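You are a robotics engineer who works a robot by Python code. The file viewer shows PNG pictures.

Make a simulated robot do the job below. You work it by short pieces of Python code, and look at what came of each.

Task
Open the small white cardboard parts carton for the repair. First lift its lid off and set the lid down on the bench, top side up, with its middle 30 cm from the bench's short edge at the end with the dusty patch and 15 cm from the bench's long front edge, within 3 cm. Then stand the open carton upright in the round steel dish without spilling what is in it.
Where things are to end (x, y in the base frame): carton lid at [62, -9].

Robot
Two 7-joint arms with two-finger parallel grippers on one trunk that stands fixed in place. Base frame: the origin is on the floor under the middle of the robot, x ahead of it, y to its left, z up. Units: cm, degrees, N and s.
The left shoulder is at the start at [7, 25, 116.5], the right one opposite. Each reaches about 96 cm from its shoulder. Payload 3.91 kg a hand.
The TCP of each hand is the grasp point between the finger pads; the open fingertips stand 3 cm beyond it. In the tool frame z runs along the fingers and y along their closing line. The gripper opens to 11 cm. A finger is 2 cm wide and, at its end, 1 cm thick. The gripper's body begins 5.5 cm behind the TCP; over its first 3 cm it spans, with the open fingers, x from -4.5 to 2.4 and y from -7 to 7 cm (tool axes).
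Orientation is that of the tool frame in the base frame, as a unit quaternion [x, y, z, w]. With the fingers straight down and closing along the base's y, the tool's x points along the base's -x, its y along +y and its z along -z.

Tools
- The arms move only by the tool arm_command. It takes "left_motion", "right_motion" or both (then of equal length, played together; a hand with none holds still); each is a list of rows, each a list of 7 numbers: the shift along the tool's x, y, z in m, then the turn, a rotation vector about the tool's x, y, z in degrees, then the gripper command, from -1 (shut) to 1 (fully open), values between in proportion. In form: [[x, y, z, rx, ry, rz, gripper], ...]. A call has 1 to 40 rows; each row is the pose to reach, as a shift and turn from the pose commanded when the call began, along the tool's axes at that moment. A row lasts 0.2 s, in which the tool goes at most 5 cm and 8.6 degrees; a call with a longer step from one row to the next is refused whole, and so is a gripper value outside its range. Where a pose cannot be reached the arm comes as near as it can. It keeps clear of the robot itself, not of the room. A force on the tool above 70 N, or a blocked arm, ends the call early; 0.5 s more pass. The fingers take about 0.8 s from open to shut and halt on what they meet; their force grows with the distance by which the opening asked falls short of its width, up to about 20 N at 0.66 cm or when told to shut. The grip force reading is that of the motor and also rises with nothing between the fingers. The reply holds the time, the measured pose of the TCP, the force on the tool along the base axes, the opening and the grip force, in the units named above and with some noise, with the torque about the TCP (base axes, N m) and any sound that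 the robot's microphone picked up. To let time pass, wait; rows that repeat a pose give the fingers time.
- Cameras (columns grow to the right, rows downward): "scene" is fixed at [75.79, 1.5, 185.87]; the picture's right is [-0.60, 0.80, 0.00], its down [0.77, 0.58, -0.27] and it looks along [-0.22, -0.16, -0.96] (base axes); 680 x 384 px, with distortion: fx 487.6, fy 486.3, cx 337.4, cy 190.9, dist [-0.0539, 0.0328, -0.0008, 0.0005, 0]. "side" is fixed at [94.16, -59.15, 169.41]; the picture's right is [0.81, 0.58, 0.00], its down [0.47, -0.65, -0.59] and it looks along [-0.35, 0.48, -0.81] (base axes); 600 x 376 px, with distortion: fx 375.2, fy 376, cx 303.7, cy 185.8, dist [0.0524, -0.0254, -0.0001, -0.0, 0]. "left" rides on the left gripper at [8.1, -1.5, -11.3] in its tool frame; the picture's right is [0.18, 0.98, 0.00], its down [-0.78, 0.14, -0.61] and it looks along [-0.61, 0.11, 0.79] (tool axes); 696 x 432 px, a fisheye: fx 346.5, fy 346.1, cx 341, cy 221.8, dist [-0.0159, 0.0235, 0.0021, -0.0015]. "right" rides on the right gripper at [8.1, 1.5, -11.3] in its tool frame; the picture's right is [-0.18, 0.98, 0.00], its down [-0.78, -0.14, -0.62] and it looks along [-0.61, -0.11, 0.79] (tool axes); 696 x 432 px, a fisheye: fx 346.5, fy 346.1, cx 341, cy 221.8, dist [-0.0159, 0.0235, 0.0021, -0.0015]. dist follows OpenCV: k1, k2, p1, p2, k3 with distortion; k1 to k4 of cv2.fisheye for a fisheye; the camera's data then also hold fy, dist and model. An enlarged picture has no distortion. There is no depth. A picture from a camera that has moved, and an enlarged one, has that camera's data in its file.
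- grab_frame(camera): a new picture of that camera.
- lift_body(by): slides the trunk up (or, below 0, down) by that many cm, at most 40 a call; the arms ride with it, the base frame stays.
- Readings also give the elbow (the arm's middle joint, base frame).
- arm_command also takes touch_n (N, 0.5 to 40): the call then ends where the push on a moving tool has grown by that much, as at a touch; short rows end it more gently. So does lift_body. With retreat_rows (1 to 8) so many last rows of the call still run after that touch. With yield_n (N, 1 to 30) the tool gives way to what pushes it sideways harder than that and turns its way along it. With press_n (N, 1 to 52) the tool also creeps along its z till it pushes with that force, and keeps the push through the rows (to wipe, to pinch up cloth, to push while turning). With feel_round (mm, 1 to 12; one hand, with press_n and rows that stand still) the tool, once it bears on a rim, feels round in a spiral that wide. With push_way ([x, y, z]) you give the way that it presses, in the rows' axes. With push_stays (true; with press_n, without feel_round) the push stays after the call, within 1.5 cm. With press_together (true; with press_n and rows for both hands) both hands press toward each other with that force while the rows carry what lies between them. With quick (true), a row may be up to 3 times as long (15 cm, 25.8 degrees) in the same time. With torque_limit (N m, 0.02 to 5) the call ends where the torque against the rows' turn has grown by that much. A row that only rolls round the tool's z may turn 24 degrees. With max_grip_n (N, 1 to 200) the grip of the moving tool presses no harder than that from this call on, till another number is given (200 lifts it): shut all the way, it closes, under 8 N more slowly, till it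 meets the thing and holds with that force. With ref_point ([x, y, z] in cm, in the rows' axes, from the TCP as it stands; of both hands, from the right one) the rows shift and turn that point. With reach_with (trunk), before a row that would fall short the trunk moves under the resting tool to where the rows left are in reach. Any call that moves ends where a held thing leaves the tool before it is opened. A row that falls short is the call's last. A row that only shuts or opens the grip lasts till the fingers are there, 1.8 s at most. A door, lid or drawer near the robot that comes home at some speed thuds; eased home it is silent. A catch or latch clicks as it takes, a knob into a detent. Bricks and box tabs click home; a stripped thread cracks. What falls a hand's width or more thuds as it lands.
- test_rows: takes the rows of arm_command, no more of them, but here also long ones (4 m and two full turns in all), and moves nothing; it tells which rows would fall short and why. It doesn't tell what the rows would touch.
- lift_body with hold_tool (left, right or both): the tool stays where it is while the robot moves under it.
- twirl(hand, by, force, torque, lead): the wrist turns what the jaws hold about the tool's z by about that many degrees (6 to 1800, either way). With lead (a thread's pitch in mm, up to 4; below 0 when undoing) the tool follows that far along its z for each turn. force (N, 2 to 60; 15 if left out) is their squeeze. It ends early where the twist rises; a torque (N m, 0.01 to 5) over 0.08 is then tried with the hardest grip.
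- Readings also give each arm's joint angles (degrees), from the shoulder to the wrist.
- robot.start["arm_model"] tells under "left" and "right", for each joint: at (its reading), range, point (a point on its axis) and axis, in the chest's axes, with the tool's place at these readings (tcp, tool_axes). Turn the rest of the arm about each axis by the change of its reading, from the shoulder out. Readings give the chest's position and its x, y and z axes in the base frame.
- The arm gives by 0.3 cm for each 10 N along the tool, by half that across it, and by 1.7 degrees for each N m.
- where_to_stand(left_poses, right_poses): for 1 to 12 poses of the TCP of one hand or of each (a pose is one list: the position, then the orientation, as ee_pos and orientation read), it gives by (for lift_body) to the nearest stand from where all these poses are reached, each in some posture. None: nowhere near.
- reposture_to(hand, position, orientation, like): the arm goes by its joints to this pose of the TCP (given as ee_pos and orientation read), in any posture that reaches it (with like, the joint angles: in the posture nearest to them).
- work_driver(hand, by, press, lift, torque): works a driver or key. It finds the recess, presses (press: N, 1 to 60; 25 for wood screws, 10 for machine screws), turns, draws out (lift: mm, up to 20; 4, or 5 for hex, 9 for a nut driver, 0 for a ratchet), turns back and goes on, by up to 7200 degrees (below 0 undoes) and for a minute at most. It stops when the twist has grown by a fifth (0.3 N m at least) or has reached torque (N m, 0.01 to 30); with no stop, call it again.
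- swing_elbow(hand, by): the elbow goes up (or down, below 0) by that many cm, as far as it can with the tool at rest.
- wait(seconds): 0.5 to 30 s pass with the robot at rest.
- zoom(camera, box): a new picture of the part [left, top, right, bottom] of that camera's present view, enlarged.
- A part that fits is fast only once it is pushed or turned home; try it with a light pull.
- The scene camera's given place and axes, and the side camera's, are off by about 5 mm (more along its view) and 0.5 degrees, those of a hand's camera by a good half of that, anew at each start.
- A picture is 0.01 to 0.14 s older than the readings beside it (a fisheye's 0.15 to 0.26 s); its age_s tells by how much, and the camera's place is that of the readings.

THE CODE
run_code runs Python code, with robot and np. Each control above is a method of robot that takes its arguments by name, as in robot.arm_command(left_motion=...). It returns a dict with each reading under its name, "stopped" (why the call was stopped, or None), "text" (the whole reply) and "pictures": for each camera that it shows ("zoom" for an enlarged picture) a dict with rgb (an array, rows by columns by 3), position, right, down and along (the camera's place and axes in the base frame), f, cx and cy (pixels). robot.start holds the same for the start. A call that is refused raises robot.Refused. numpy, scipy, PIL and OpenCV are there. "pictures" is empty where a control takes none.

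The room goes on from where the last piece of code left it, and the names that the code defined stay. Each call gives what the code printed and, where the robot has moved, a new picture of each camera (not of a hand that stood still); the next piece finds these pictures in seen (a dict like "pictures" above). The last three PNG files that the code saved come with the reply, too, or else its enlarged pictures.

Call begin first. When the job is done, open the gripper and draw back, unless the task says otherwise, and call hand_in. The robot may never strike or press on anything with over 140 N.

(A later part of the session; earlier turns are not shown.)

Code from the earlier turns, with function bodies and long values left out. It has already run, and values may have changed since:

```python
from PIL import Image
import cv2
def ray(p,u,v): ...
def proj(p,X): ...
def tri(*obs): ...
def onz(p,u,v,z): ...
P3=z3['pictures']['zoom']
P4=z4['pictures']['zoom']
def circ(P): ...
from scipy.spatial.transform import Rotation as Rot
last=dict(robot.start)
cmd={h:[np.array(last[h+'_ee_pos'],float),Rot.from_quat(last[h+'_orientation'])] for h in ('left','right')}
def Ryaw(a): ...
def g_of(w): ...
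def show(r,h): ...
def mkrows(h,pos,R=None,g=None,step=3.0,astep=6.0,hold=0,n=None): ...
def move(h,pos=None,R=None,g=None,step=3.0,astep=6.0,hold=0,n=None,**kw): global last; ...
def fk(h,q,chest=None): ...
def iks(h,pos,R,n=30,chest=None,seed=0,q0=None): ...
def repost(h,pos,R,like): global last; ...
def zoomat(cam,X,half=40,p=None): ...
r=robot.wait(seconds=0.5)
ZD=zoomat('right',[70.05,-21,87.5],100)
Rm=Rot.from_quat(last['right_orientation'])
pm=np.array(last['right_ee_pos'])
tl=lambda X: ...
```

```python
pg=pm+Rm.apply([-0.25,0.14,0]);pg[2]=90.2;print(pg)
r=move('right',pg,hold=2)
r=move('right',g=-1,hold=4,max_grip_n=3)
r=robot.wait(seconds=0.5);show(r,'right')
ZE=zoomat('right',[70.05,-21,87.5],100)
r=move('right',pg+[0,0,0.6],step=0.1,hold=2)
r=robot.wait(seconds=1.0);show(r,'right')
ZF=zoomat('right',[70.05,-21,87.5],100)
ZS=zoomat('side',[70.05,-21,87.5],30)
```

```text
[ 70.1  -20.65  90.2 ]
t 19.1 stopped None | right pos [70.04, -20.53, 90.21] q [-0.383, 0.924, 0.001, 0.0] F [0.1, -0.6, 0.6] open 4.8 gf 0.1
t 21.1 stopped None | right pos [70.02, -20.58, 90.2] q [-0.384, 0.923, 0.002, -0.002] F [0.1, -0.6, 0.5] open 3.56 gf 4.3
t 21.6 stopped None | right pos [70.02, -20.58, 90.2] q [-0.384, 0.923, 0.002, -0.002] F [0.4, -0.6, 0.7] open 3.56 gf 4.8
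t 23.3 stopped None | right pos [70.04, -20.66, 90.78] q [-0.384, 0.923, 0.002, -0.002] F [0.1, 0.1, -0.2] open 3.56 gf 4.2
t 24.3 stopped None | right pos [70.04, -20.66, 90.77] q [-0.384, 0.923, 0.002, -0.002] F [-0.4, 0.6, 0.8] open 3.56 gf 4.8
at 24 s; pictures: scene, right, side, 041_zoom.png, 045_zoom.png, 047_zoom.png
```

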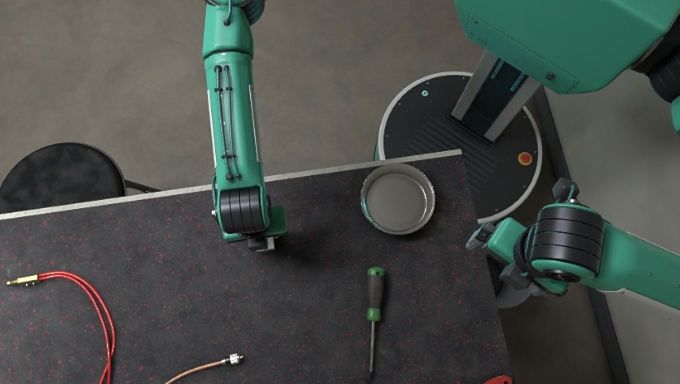

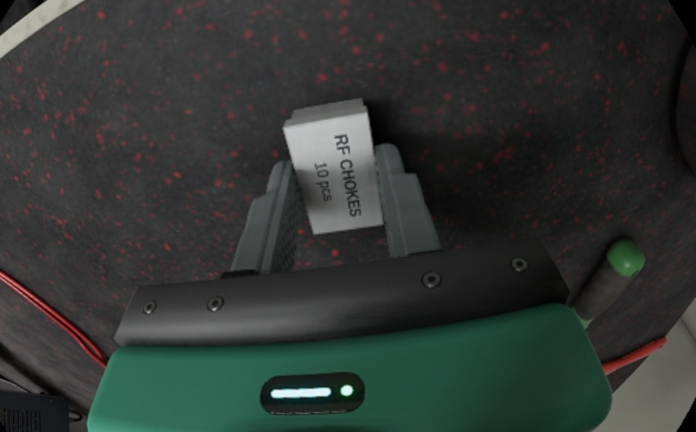

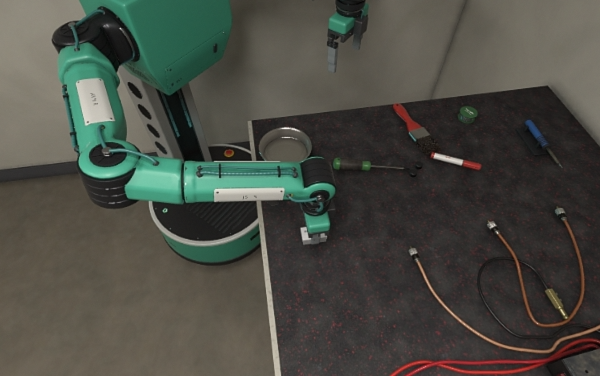

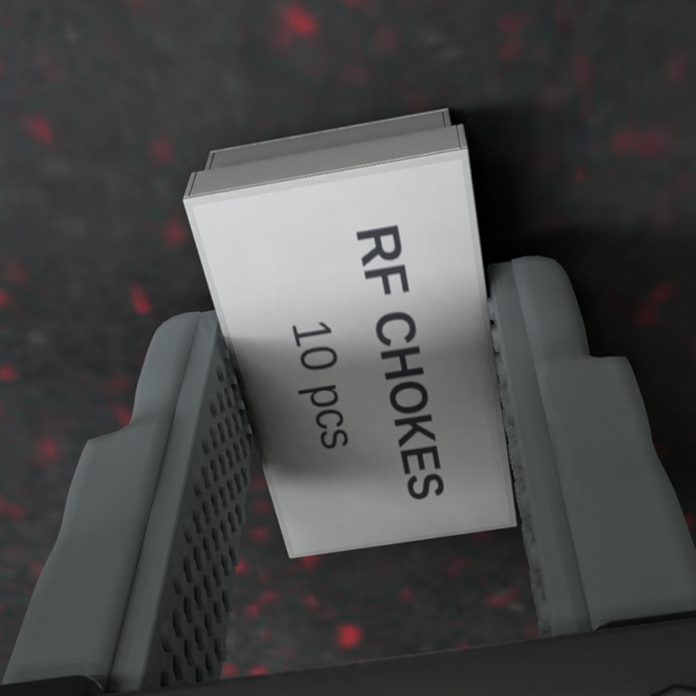

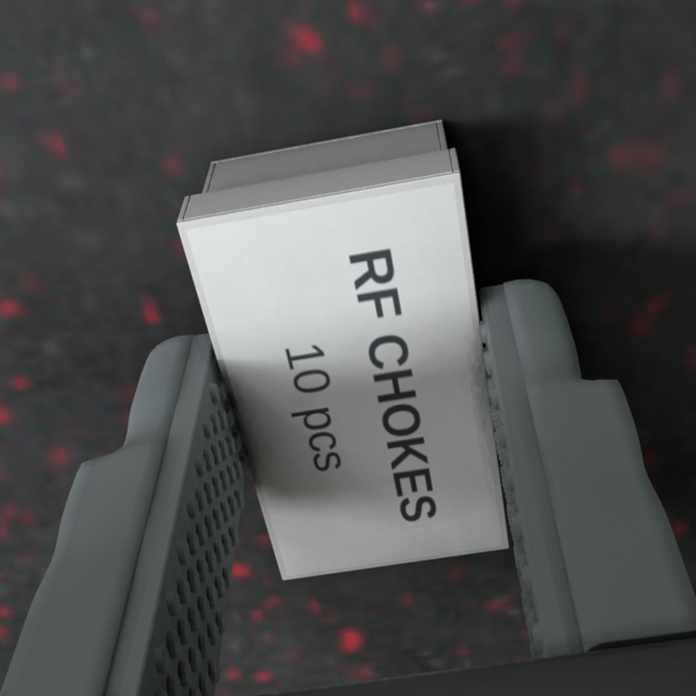

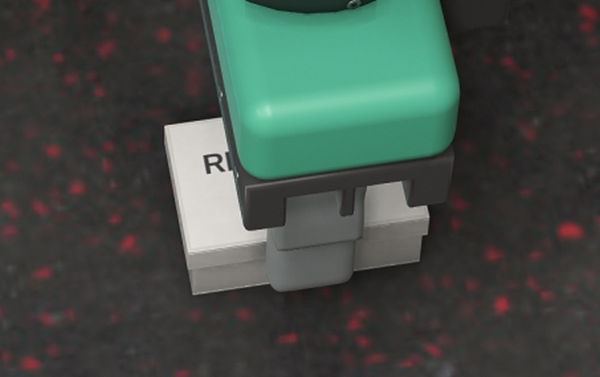

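```python
r=move('right',pg+[0,0,1.6],step=0.1,hold=2)
ZS=zoomat('side',[70.05,-21,87.5],30)
r=move('right',pg+[0,0,3.0],step=0.2,hold=2)
ZF=zoomat('right',[70.05,-21,88.5],110)
ZS=zoomat('side',[70.05,-21,88],30)
```

```text
t 26.8 stopped None | right pos [70.04, -20.46, 91.89] q [-0.384, 0.923, 0.002, -0.002] F [0.0, 1.2, 1.0] open 3.56 gf 4.1
t 28.9 stopped None | right pos [70.11, -20.56, 93.19] q [-0.384, 0.923, 0.002, -0.002] F [0.2, 0.4, -0.5] open 3.56 gf 4.1
at 29 s; pictures: scene, right, side, 051_zoom.png, 054_zoom.png, 056_zoom.png
```

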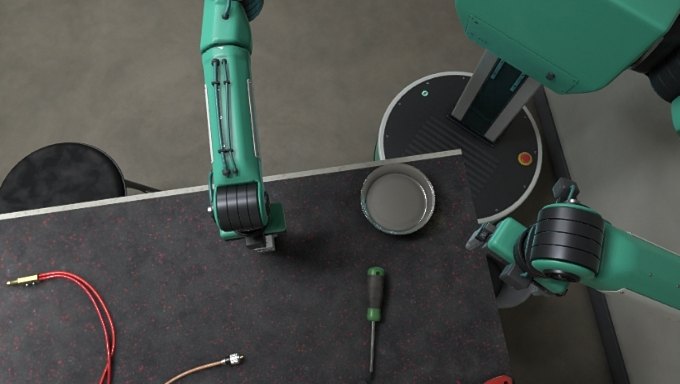

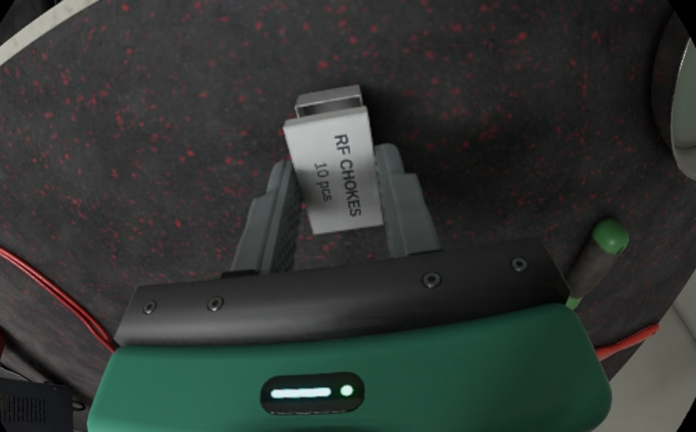

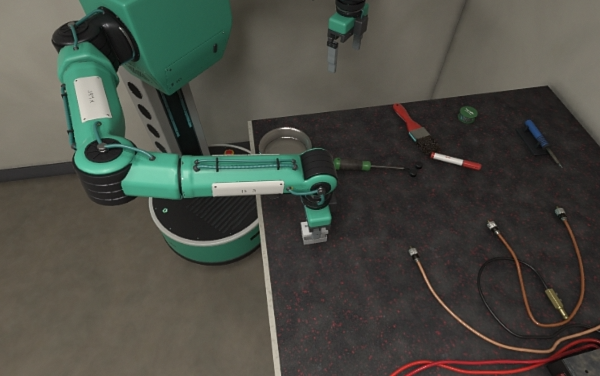

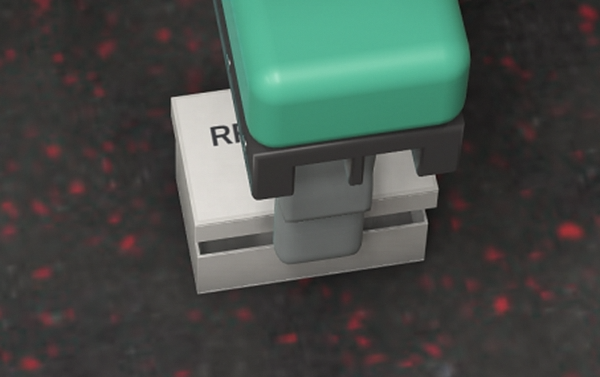

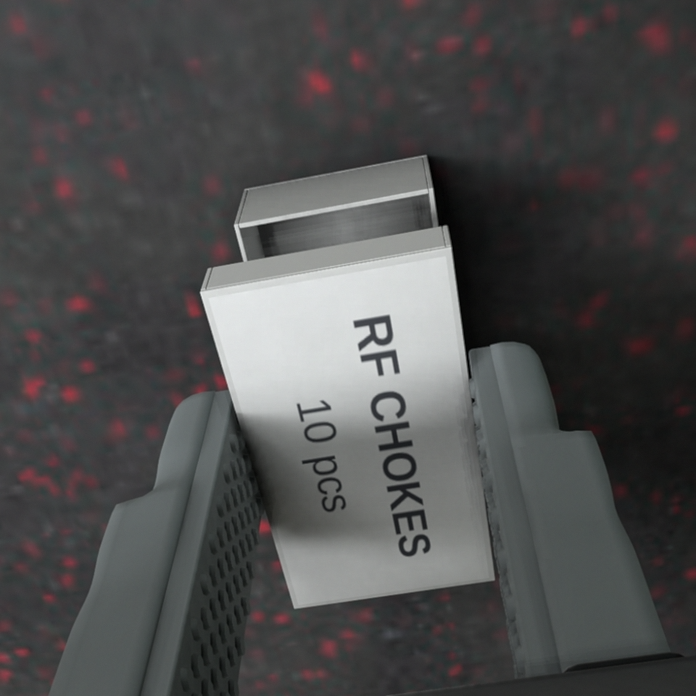

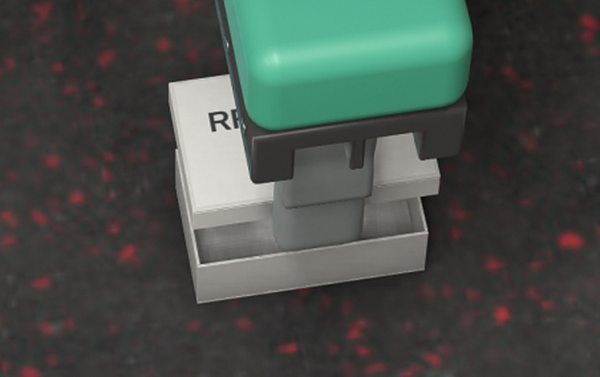

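```python
r=move('right',pg+[0,0,5.0],step=0.5)
r=move('right',[61.9,-9.3,95.2],step=1.2,hold=1)
r=move('right',[61.9,-9.3,90.2],step=0.8,hold=2)
ZF=zoomat('right',[61.9,-9.3,87.5],110)
ZT=zoomat('scene',[70.05,-21,87.5],30)
ZS=zoomat('side',[66,-15,88],60)
```

```text
t 30.1 stopped None | right pos [70.12, -20.38, 95.37] q [-0.384, 0.923, 0.002, -0.002] F [0.5, 0.4, -0.7] open 3.56 gf 4.6
t 33.1 stopped None | right pos [61.98, -9.18, 95.41] q [-0.384, 0.923, 0.002, -0.002] F [-0.5, 0.4, 1.2] open 3.56 gf 4.4
t 34.9 stopped None | right pos [61.94, -9.11, 90.43] q [-0.384, 0.923, 0.002, -0.002] F [0.3, -0.9, 0.0] open 3.56 gf 4.0
at 35 s; pictures: scene, right, side, 062_zoom.png, 064_zoom.png, 066_zoom.png
```

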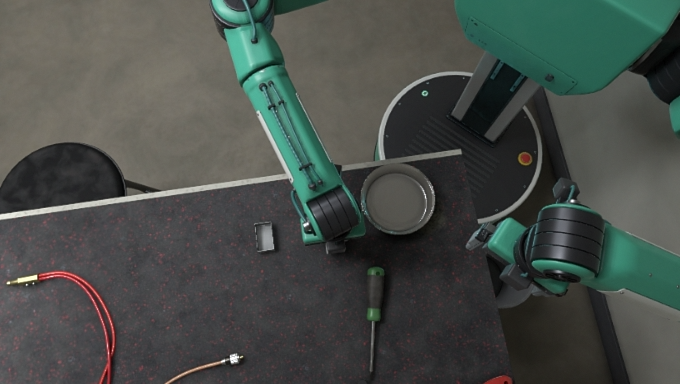

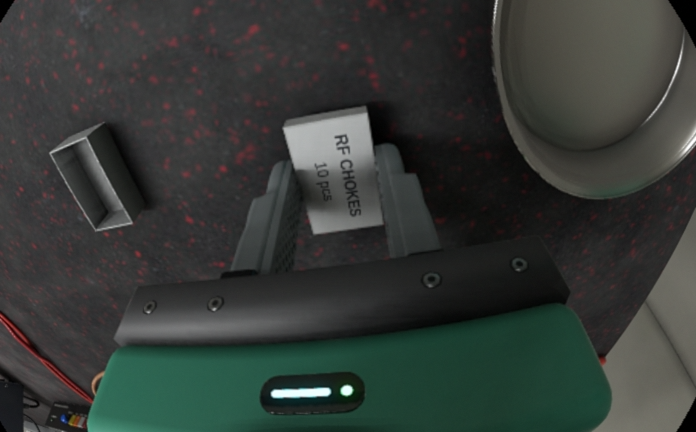

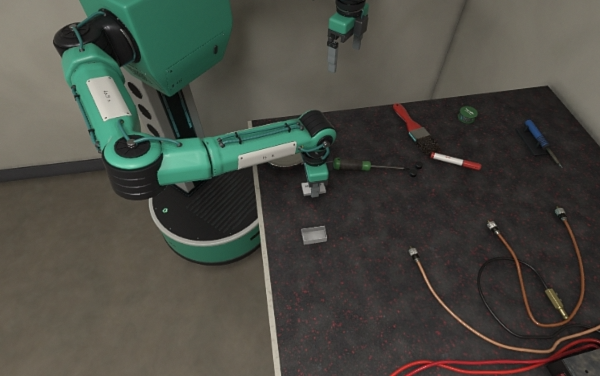

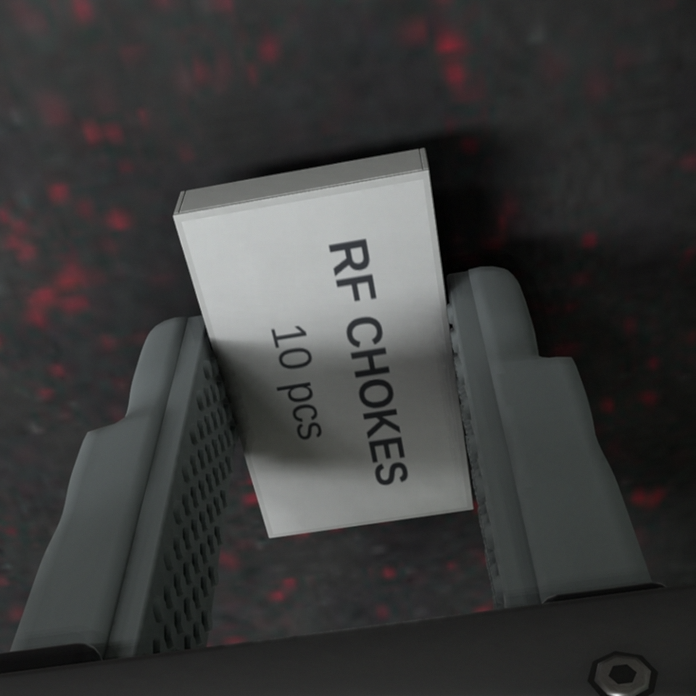

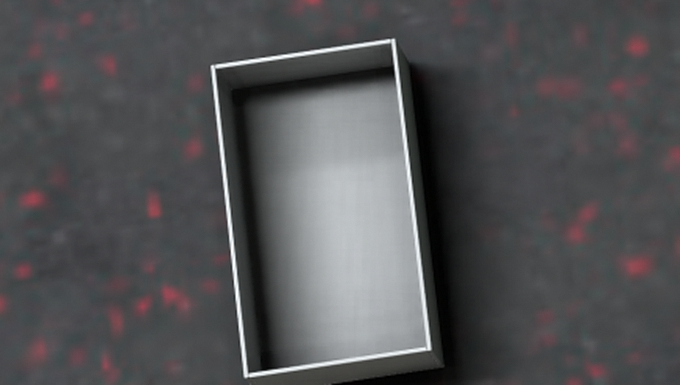

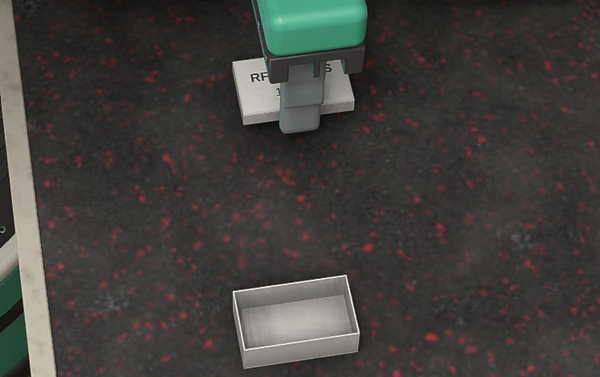

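```python
r=move('right',[61.9,-9.3,88.9],step=0.1,touch_n=2.0)
r=robot.wait(seconds=0.5);show(r,'right')
ZS=zoomat('side',[61.9,-9.3,87],30)
```

```text
NOTE time_s: 38.2
left_ee_pos: [53.0, 17.31, 111.57]
left_orientation: [-0.001, 1.0, 0.0, -0.002]
left_ft_force: [-0.2, 0.5, -0.1]
left_wrist_torque: [-0.01, 0.02, 0.01]
left_opening: 11.01
left_grasp_force: 0.1
left_joint angles: [92.8, 39.8, -69.6, 107.9, -80.8, 110.4, -109.9]
left_elbow: [38.57, 49.1, 117.73]
right_ee_pos: [61.92, -9.12, 89.06]
right_orientation: [-0.384, 0.923, 0.002, -0.002]
right_ft_force: [0.6, -0.2, 0.3]
right_wrist_torque: [-0.02, -0.03, 0.0]
right_opening: 3.56
right_grasp_force: 4.5
right_joint angles: [90.8, 26.3, -101.5, 90.3, 90.8, -78.8, 18.8]
right_elbow: [43.79, -40.48, 115.35]
right joints allow a turn about the tool's z of: [150.0, -190.0]
trunk travel left (down, up): [-59.0, 35.0]
chest position: [0.37, 0.05, 115.41]
chest axes: [[1.0, 0.0, -0.0044], [0.0, 1.0, -0.0004], [0.0044, 0.0004, 1.0]]
stopped in row 13 (right hand): the force on the tool changed by as much as was asked; the commanded pose now lies on the row's line, as far along as the tool got
t 38.2 stopped stopped in row 13 (right hand): the force on the tool changed by as much as was asked; the commanded pose now lies on the row's line, as far along as the tool got | right pos [61.92, -9.12, 89.06] q [-0.384, 0.923, 0.002, -0.002] F [0.6, -0.2, 0.3] open 3.56 gf 4.5
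t 38.7 stopped None | right pos [61.92, -9.14, 89.06] q [-0.384, 0.923, 0.002, -0.002] F [0.5, 0.4, -0.1] open 3.56 gf 3.9
at 39 s; pictures: scene, right, side, 071_zoom.png
```

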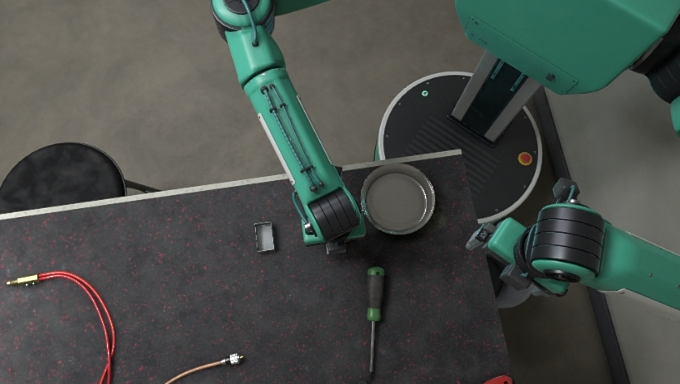

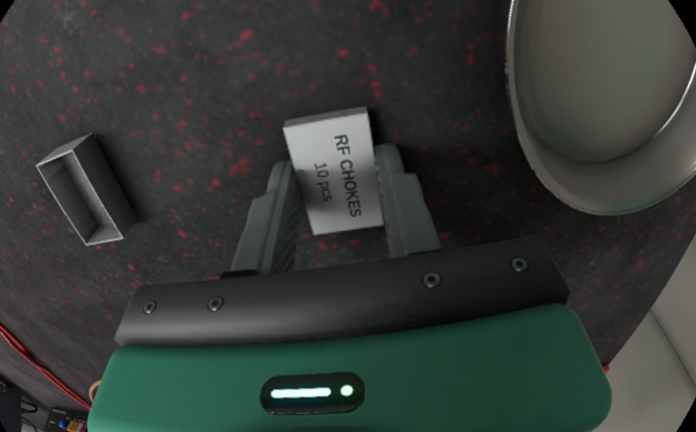

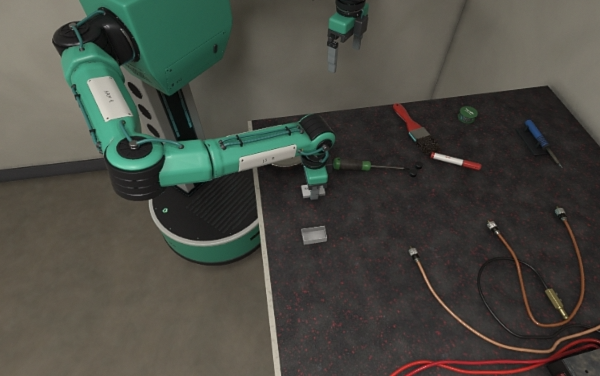

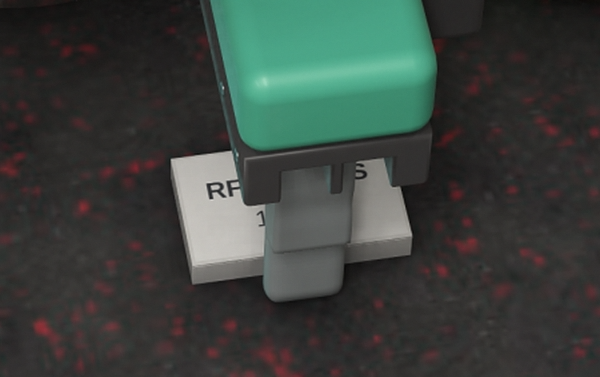

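```python
r=move('right',g=g_of(5.6),hold=4)
r=move('right',[61.9,-9.2,96],step=1.0,hold=1)
ZL=zoomat('right',[61.9,-9.3,87],100)
r=move('right',[70.1,-20.75,95],Ryaw(45.4),step=2.0,hold=2)
r=robot.wait(seconds=0.5);show(r,'right')
ZG=zoomat('right',[70.05,-20.8,87],90)
ZT=zoomat('scene',[61.9,-9.3,87],40)
```

```text
t 40.1 stopped None | right pos [61.87, -9.1, 89.06] q [-0.383, 0.924, 0.003, 0.0] F [-0.1, 0.1, 0.4] open 5.57 gf 0.2
t 42.1 stopped None | right pos [61.77, -9.17, 96.27] q [-0.383, 0.924, 0.003, 0.0] F [-0.9, 0.2, 0.0] open 5.57 gf 0.0
t 44.3 stopped None | right pos [69.99, -20.75, 95.16] q [-0.385, 0.923, -0.002, 0.0] F [-0.1, -0.1, -0.3] open 5.57 gf 0.1
t 44.8 stopped None | right pos [69.99, -20.78, 95.13] q [-0.385, 0.923, -0.002, 0.0] F [0.5, 0.3, 0.0] open 5.57 gf 0.1
at 45 s; pictures: scene, right, side, 076_zoom.png, 080_zoom.png, 082_zoom.png
```

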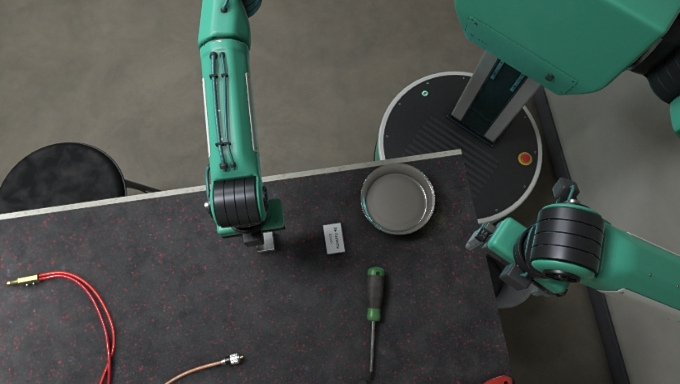

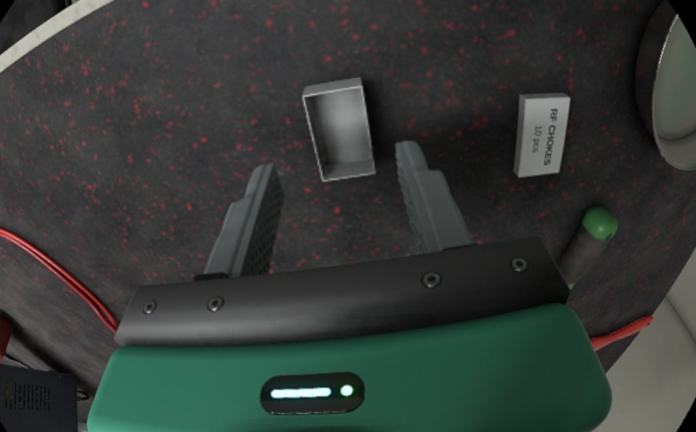

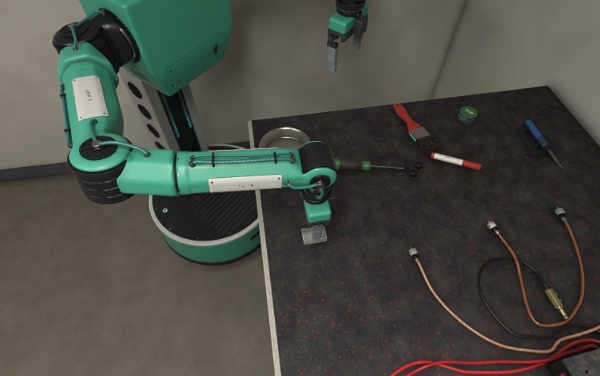

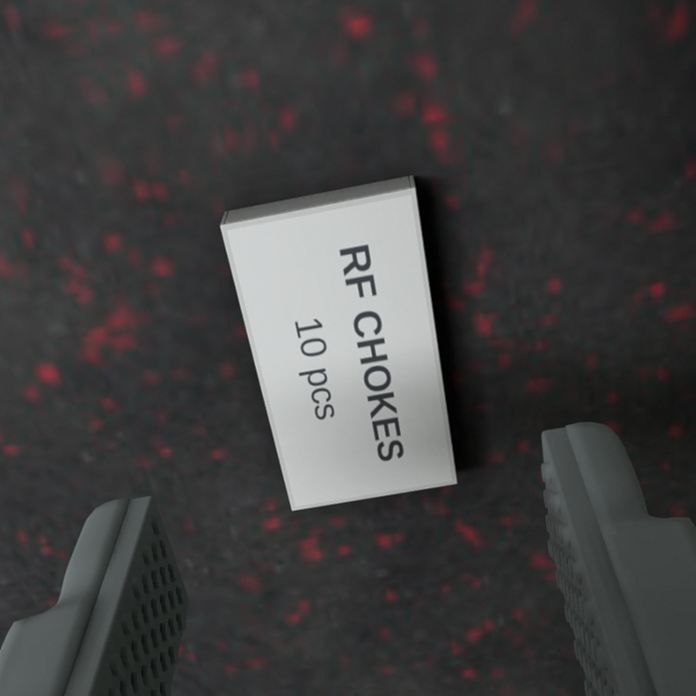

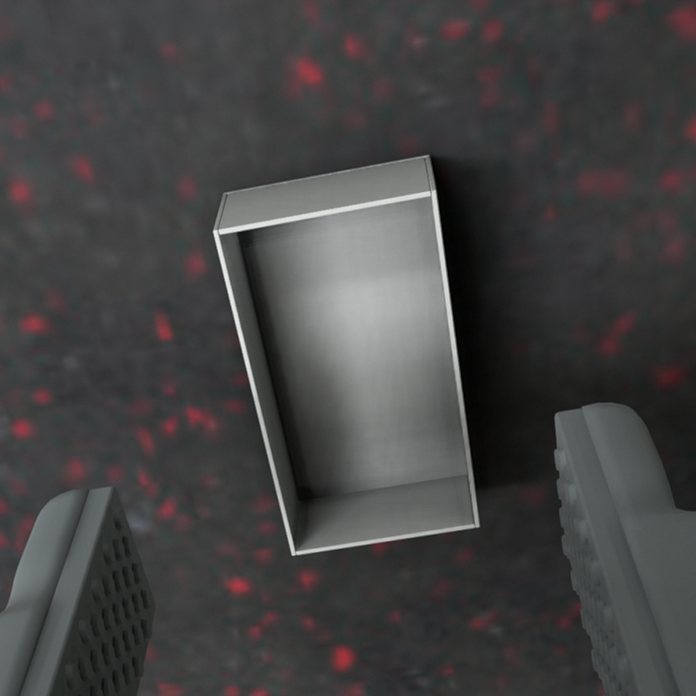

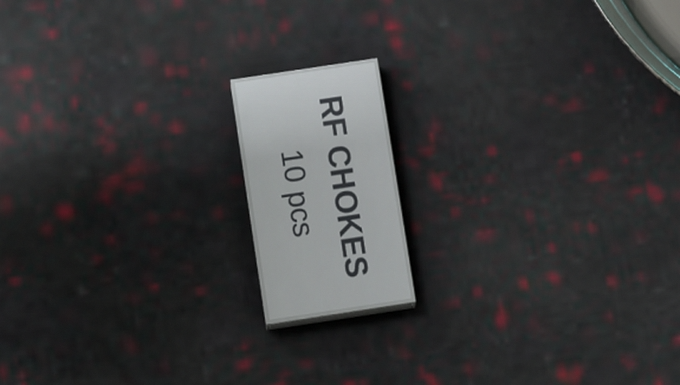

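```python
print('lid',np.mean([onz(ZL,*q,86.95) for q in [(416,187),(456,485),(292,510),(220,226)]],0),np.mean([onz(ZT,*q,86.95) for q in [(378,58),(415,303),(266,325),(230,80)]],0))
Bq=np.array([onz(ZG,*q,88.0) for q in [(436,190),(480,527),(292,556),(213,231)]]);print(Bq,Bq.mean(0),[np.linalg.norm(Bq[i]-Bq[i-1]).round(2) for i in range(4)])
d=Bq[1]-Bq[0]+Bq[2]-Bq[3];yw=np.degrees(np.arctan2(d[1],d[0]));print(yw)
pb=Bq.mean(0)+Ryaw(45.4).apply([-0.145,0.18,0]);pb[2]=89.45;print(pb)
r=move('right',pb+[0,0,3],Ryaw(yw),step=1.0,hold=1)
r=move('right',pb,step=0.4,hold=2)
ZG2=zoomat('right',[70.05,-20.8,87],100)
```

```text
lid [61.89 -9.44 86.95] [62.11 -9.71 86.95]
[[ 66.8  -21.57  88.  ]
 [ 70.79 -17.59  88.  ]
 [ 73.13 -19.92  88.  ]
 [ 69.13 -23.91  88.  ]] [ 69.96 -20.75  88.  ] [np.float64(3.3), np.float64(5.64), np.float64(3.3), np.float64(5.65)]
44.93972375730122
[ 69.94 -20.52  89.45]
t 46.1 stopped None | right pos [69.97, -20.56, 92.62] q [-0.385, 0.923, -0.002, 0.001] F [0.3, 0.1, -0.2] open 5.57 gf 0.1
t 48.1 stopped None | right pos [69.99, -20.49, 89.54] q [-0.385, 0.923, -0.002, 0.0] F [-0.2, 0.3, -0.1] open 5.57 gf 0.1
at 48 s; pictures: scene, right, side, 087_zoom.png
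```

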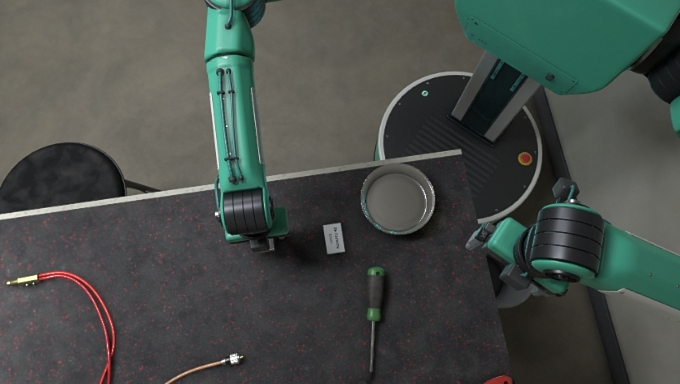

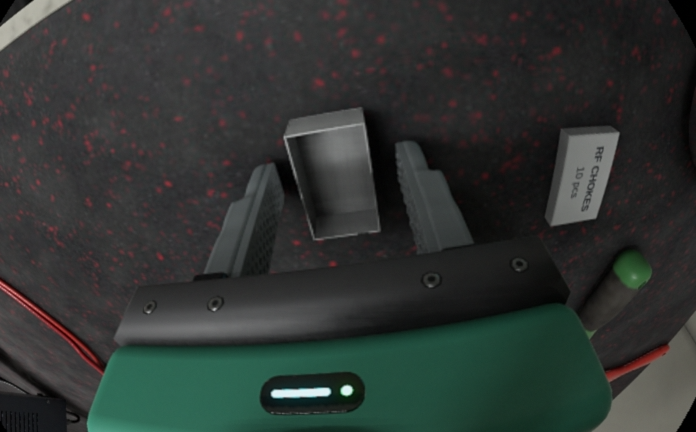

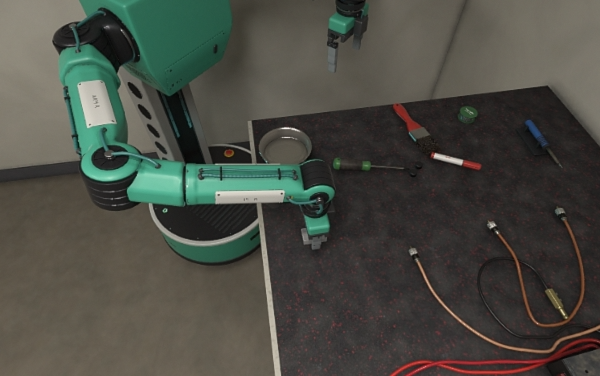

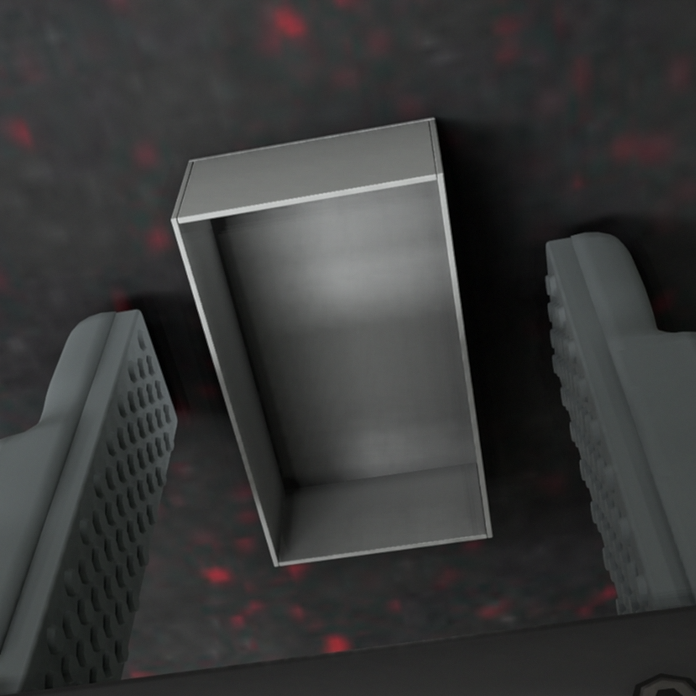

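```python
r=move('right',g=-1,hold=5,max_grip_n=3)
r=robot.wait(seconds=0.5);show(r,'right')
zgrip=r['right_ee_pos'][2]
r=move('right',pb+[0,0,1.5],step=0.25)
r=move('right',pb+[0,0,8],step=0.8,hold=2)
ZH=zoomat('right',pb+[0,0,6],100)
ZS=zoomat('side',pb+[0,0,3],45)
```

```text
t 51.1 stopped None | right pos [70.01, -20.48, 89.51] q [-0.385, 0.923, -0.003, 0.001] F [1.1, 0.3, 0.1] open 3.28 gf 4.2
t 51.6 stopped None | right pos [70.01, -20.48, 89.51] q [-0.385, 0.923, -0.003, 0.001] F [0.0, -0.5, -0.4] open 3.28 gf 4.2
t 53.3 stopped None | right pos [69.82, -20.58, 91.12] q [-0.385, 0.923, -0.003, 0.001] F [0.1, 0.3, -0.2] open 3.28 gf 4.4
t 56.0 stopped None | right pos [69.84, -20.61, 97.39] q [-0.385, 0.923, -0.003, 0.001] F [-0.2, 1.5, -0.2] open 3.28 gf 4.4
at 56 s; pictures: scene, right, side, 094_zoom.png, 096_zoom.png
```

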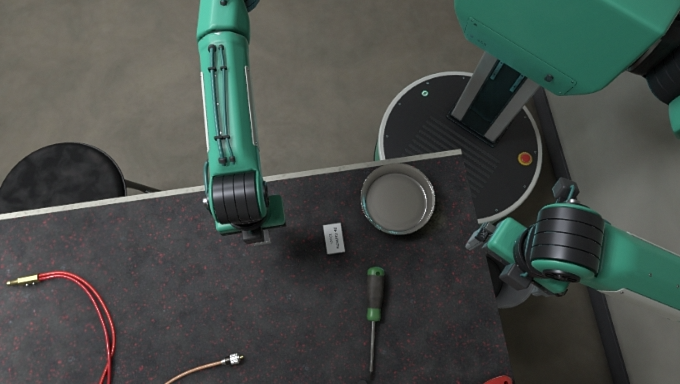

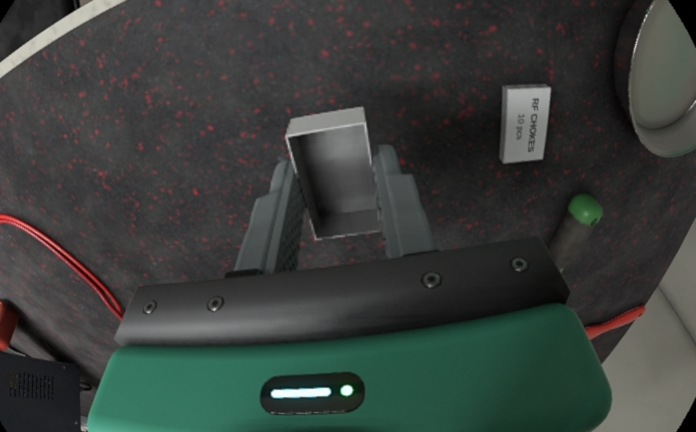

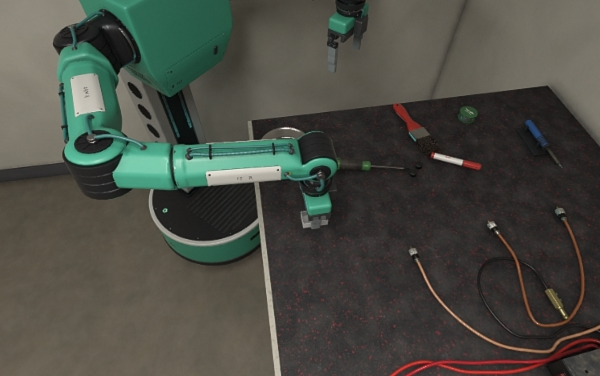

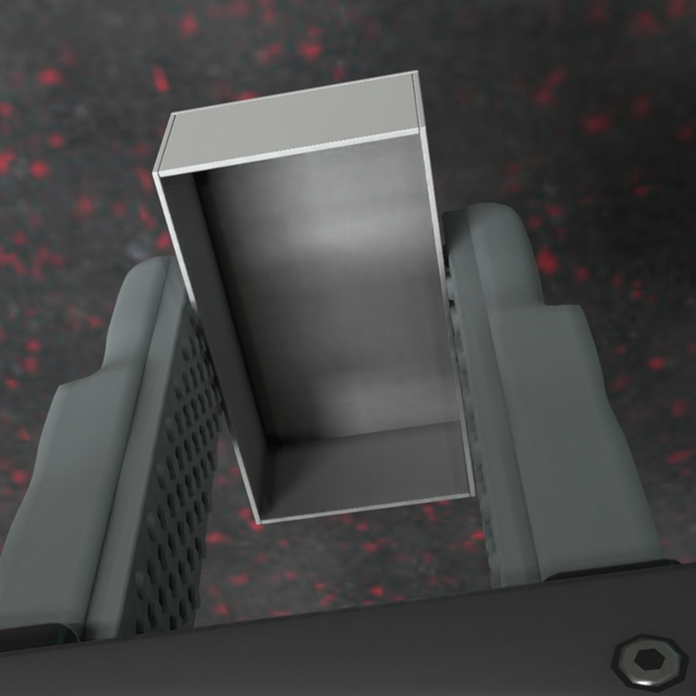

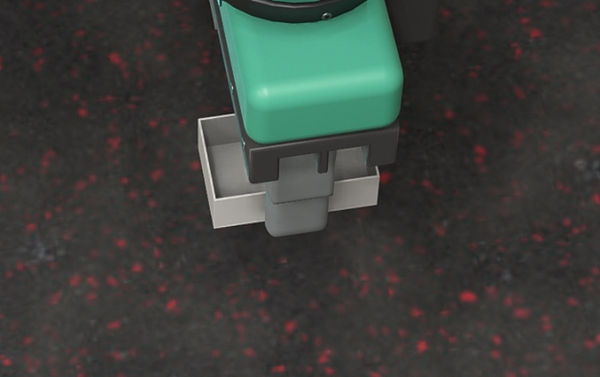

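```python
rows,*_=mkrows('right',[47.95,-3.85,97.45],step=1.2)
t=robot.test_rows(right_motion=rows)['text'];print(t)
if 'fall short' not in t or 'no row' in t.lower():
    r=move('right',[47.95,-3.85,97.45],step=1.2,hold=2)
    r=robot.wait(seconds=0.5);show(r,'right')
    p=robot.grab_frame(camera='right')['pictures']['right']
    im=p['rgb'].copy()
    for a in np.radians(np.arange(0,360,10)):
        u,v=proj(p,[47.95+7.47*np.cos(a),-3.85+7.47*np.sin(a),90.2]);cv2.circle(im,(int(round(u)),int(round(v))),2,(255,255,0),-1)
    Image.fromarray(im).save('ov.png')
```

```text
every row is in reach
t 61.0 stopped None | right pos [47.73, -3.96, 97.56] q [-0.385, 0.923, -0.002, 0.001] F [0.4, 0.1, 0.2] open 3.28 gf 4.3
t 61.5 stopped None | right pos [47.73, -3.97, 97.56] q [-0.385, 0.923, -0.002, 0.001] F [0.7, 0.2, -0.4] open 3.28 gf 4.1
at 62 s; pictures: scene, right, side, ov.png
```

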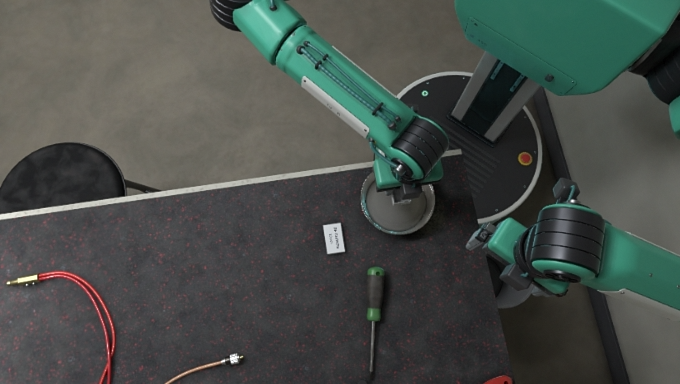

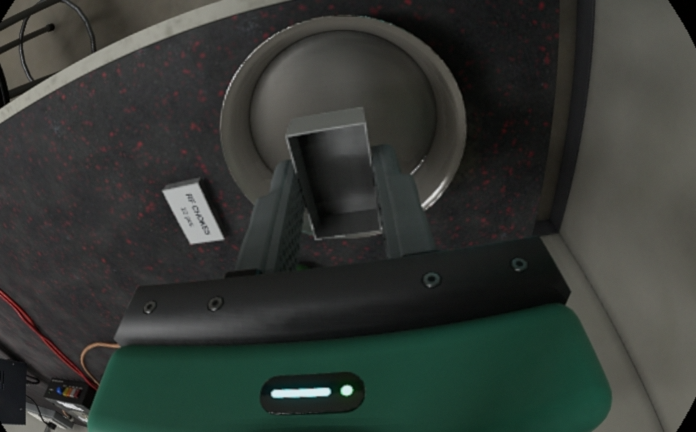

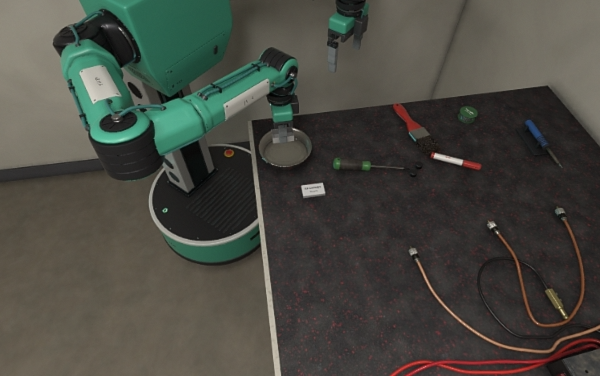

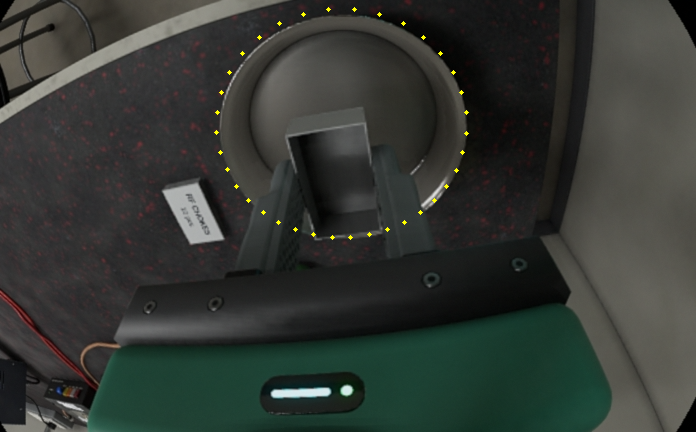

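```python
r=move('right',[48.1,-3.65,91.2],step=0.7,hold=1,touch_n=4)
if not r['stopped']:
    r=move('right',[48.1,-3.65,89.3],step=0.08,touch_n=2.0)
r=robot.wait(seconds=0.5);show(r,'right');print(zgrip)
ZH=zoomat('right',[48.1,-3.65,87.3],110)
ZS=zoomat('side',[48.1,-3.65,88],40)
```

```text
t 64.5 stopped None | right pos [48.09, -3.73, 91.24] q [-0.385, 0.923, -0.003, 0.0] F [0.9, 0.1, -0.1] open 3.28 gf 3.9
NOTE time_s: 66.1
left_ee_pos: [53.04, 17.36, 111.58]
left_orientation: [-0.001, 1.0, 0.0, -0.002]
left_ft_force: [0.4, -0.3, 0.5]
left_wrist_torque: [0.01, 0.0, 0.02]
left_opening: 11.01
left_grasp_force: 0.0
left_joint angles: [93.4, 39.7, -69.6, 107.5, -80.4, 110.6, -109.9]
left_elbow: [39.1, 49.12, 117.4]
right_ee_pos: [48.04, -3.67, 90.98]
right_orientation: [-0.385, 0.923, -0.002, 0.001]
right_ft_force: [0.3, 0.1, 0.1]
right_wrist_torque: [-0.02, -0.06, 0.01]
right_opening: 3.28
right_grasp_force: 4.1
right_joint angles: [93.7, 24.7, -101.6, 112.7, 88.8, -79.6, 42.5]
right_elbow: [44.02, -39.95, 117.01]
right joints allow a turn about the tool's z of: [130.0, -210.0]
trunk travel left (down, up): [-58.5, 35.5]
chest position: [0.53, 0.08, 115.02]
chest axes: [[1.0, 0.0, -0.004], [0.0, 1.0, -0.0005], [0.004, 0.0005, 1.0]]
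stopped in row 6 (right hand): the force on the tool changed by as much as was asked; the commanded pose now lies on the row's line, as far along as the tool got
t 66.1 stopped stopped in row 6 (right hand): the force on the tool changed by as much as was asked; the commanded pose now lies on the row's line, as far along as the tool got | right pos [48.04, -3.67, 90.98] q [-0.385, 0.923, -0.002, 0.001] F [0.3, 0.1, 0.1] open 3.28 gf 4.1
t 66.6 stopped None | right pos [48.04, -3.67, 90.98] q [-0.385, 0.923, -0.002, 0.001] F [0.3, 0.3, 1.4] open 3.28 gf 4.8
89.51
at 67 s; pictures: scene, right, side, 107_zoom.png, 109_zoom.png
```

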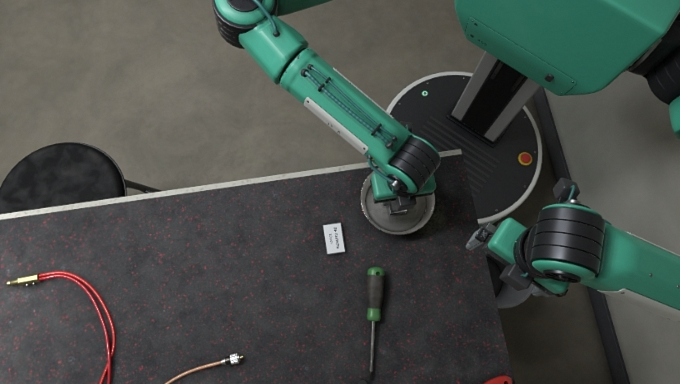

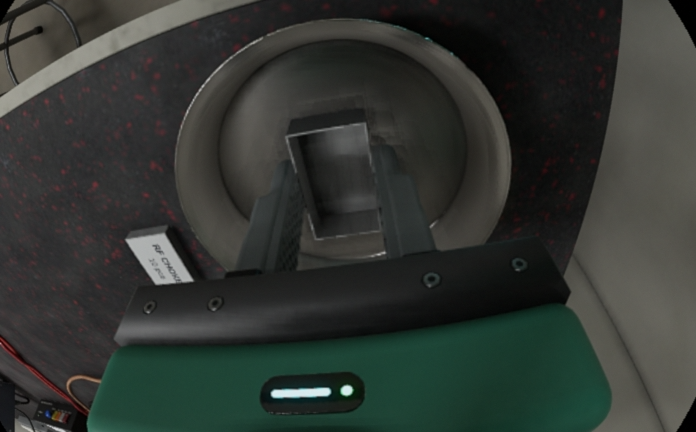

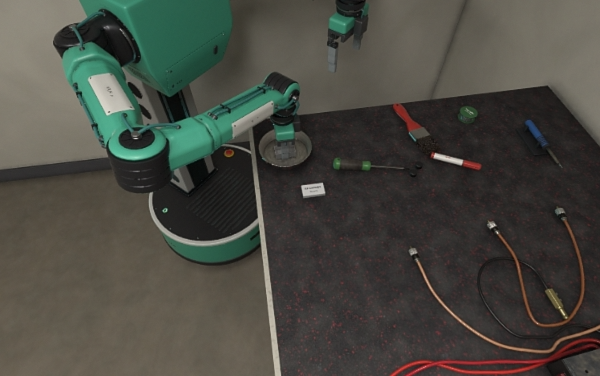

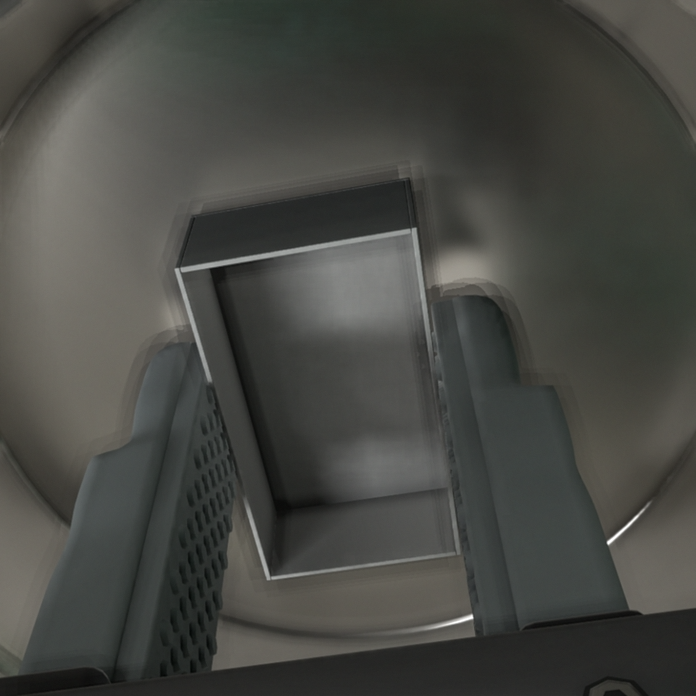

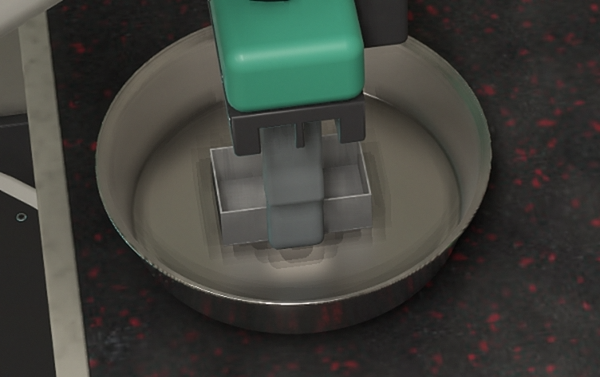

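```python
for z in (86,86.5,87,87.5,88):
    a=np.array([onz(P3,u,v,z) for u,v in [(184,215),(285,116),(397,220),(290,320),(365,146)]])
    b=np.array([onz(P4,u,v,z) for u,v in [(185,250),(303,173),(420,245),(230,190),(380,193)]])
    print(z,circ(a),circ(b))
r=robot.wait(seconds=2);show(r,'right')
for k in range(3):
    z=cmd['right'][0][2]-0.12
    r=move('right',[48.05,-3.67,z],n=1,hold=6)
    if r['right_ft_force'][2]>1.5: break
ZH2=zoomat('right',[48.1,-3.65,87.3],110)
```

```text
86 (array([47.82, -4.03]), np.float64(6.452636710267064)) (array([47.16, -3.17]), np.float64(6.4777056679622484))
86.5 (array([47.96, -4.  ]), np.float64(6.420331529981482)) (array([47.44, -3.51]), np.float64(6.438875158022477))
87 (array([48.1 , -3.97]), np.float64(6.3880263496957825)) (array([47.72, -3.85]), np.float64(6.400044648083583))
87.5 (array([48.24, -3.95]), np.float64(6.355721169410141)) (array([48.  , -4.18]), np.float64(6.361214138145416))
88 (array([48.38, -3.92]), np.float64(6.323415989124202)) (array([48.28, -4.52]), np.float64(6.322383628206558))
t 68.6 stopped None | right pos [48.04, -3.67, 90.98] q [-0.385, 0.923, -0.002, 0.001] F [0.4, -0.6, 0.9] open 3.28 gf 4.1
t 70.1 stopped None | right pos [48.05, -3.67, 90.98] q [-0.385, 0.923, -0.002, 0.001] F [-1.3, 0.3, 2.8] open 3.28 gf 4.1
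at 70 s; pictures: scene, side, 114_zoom.png
```

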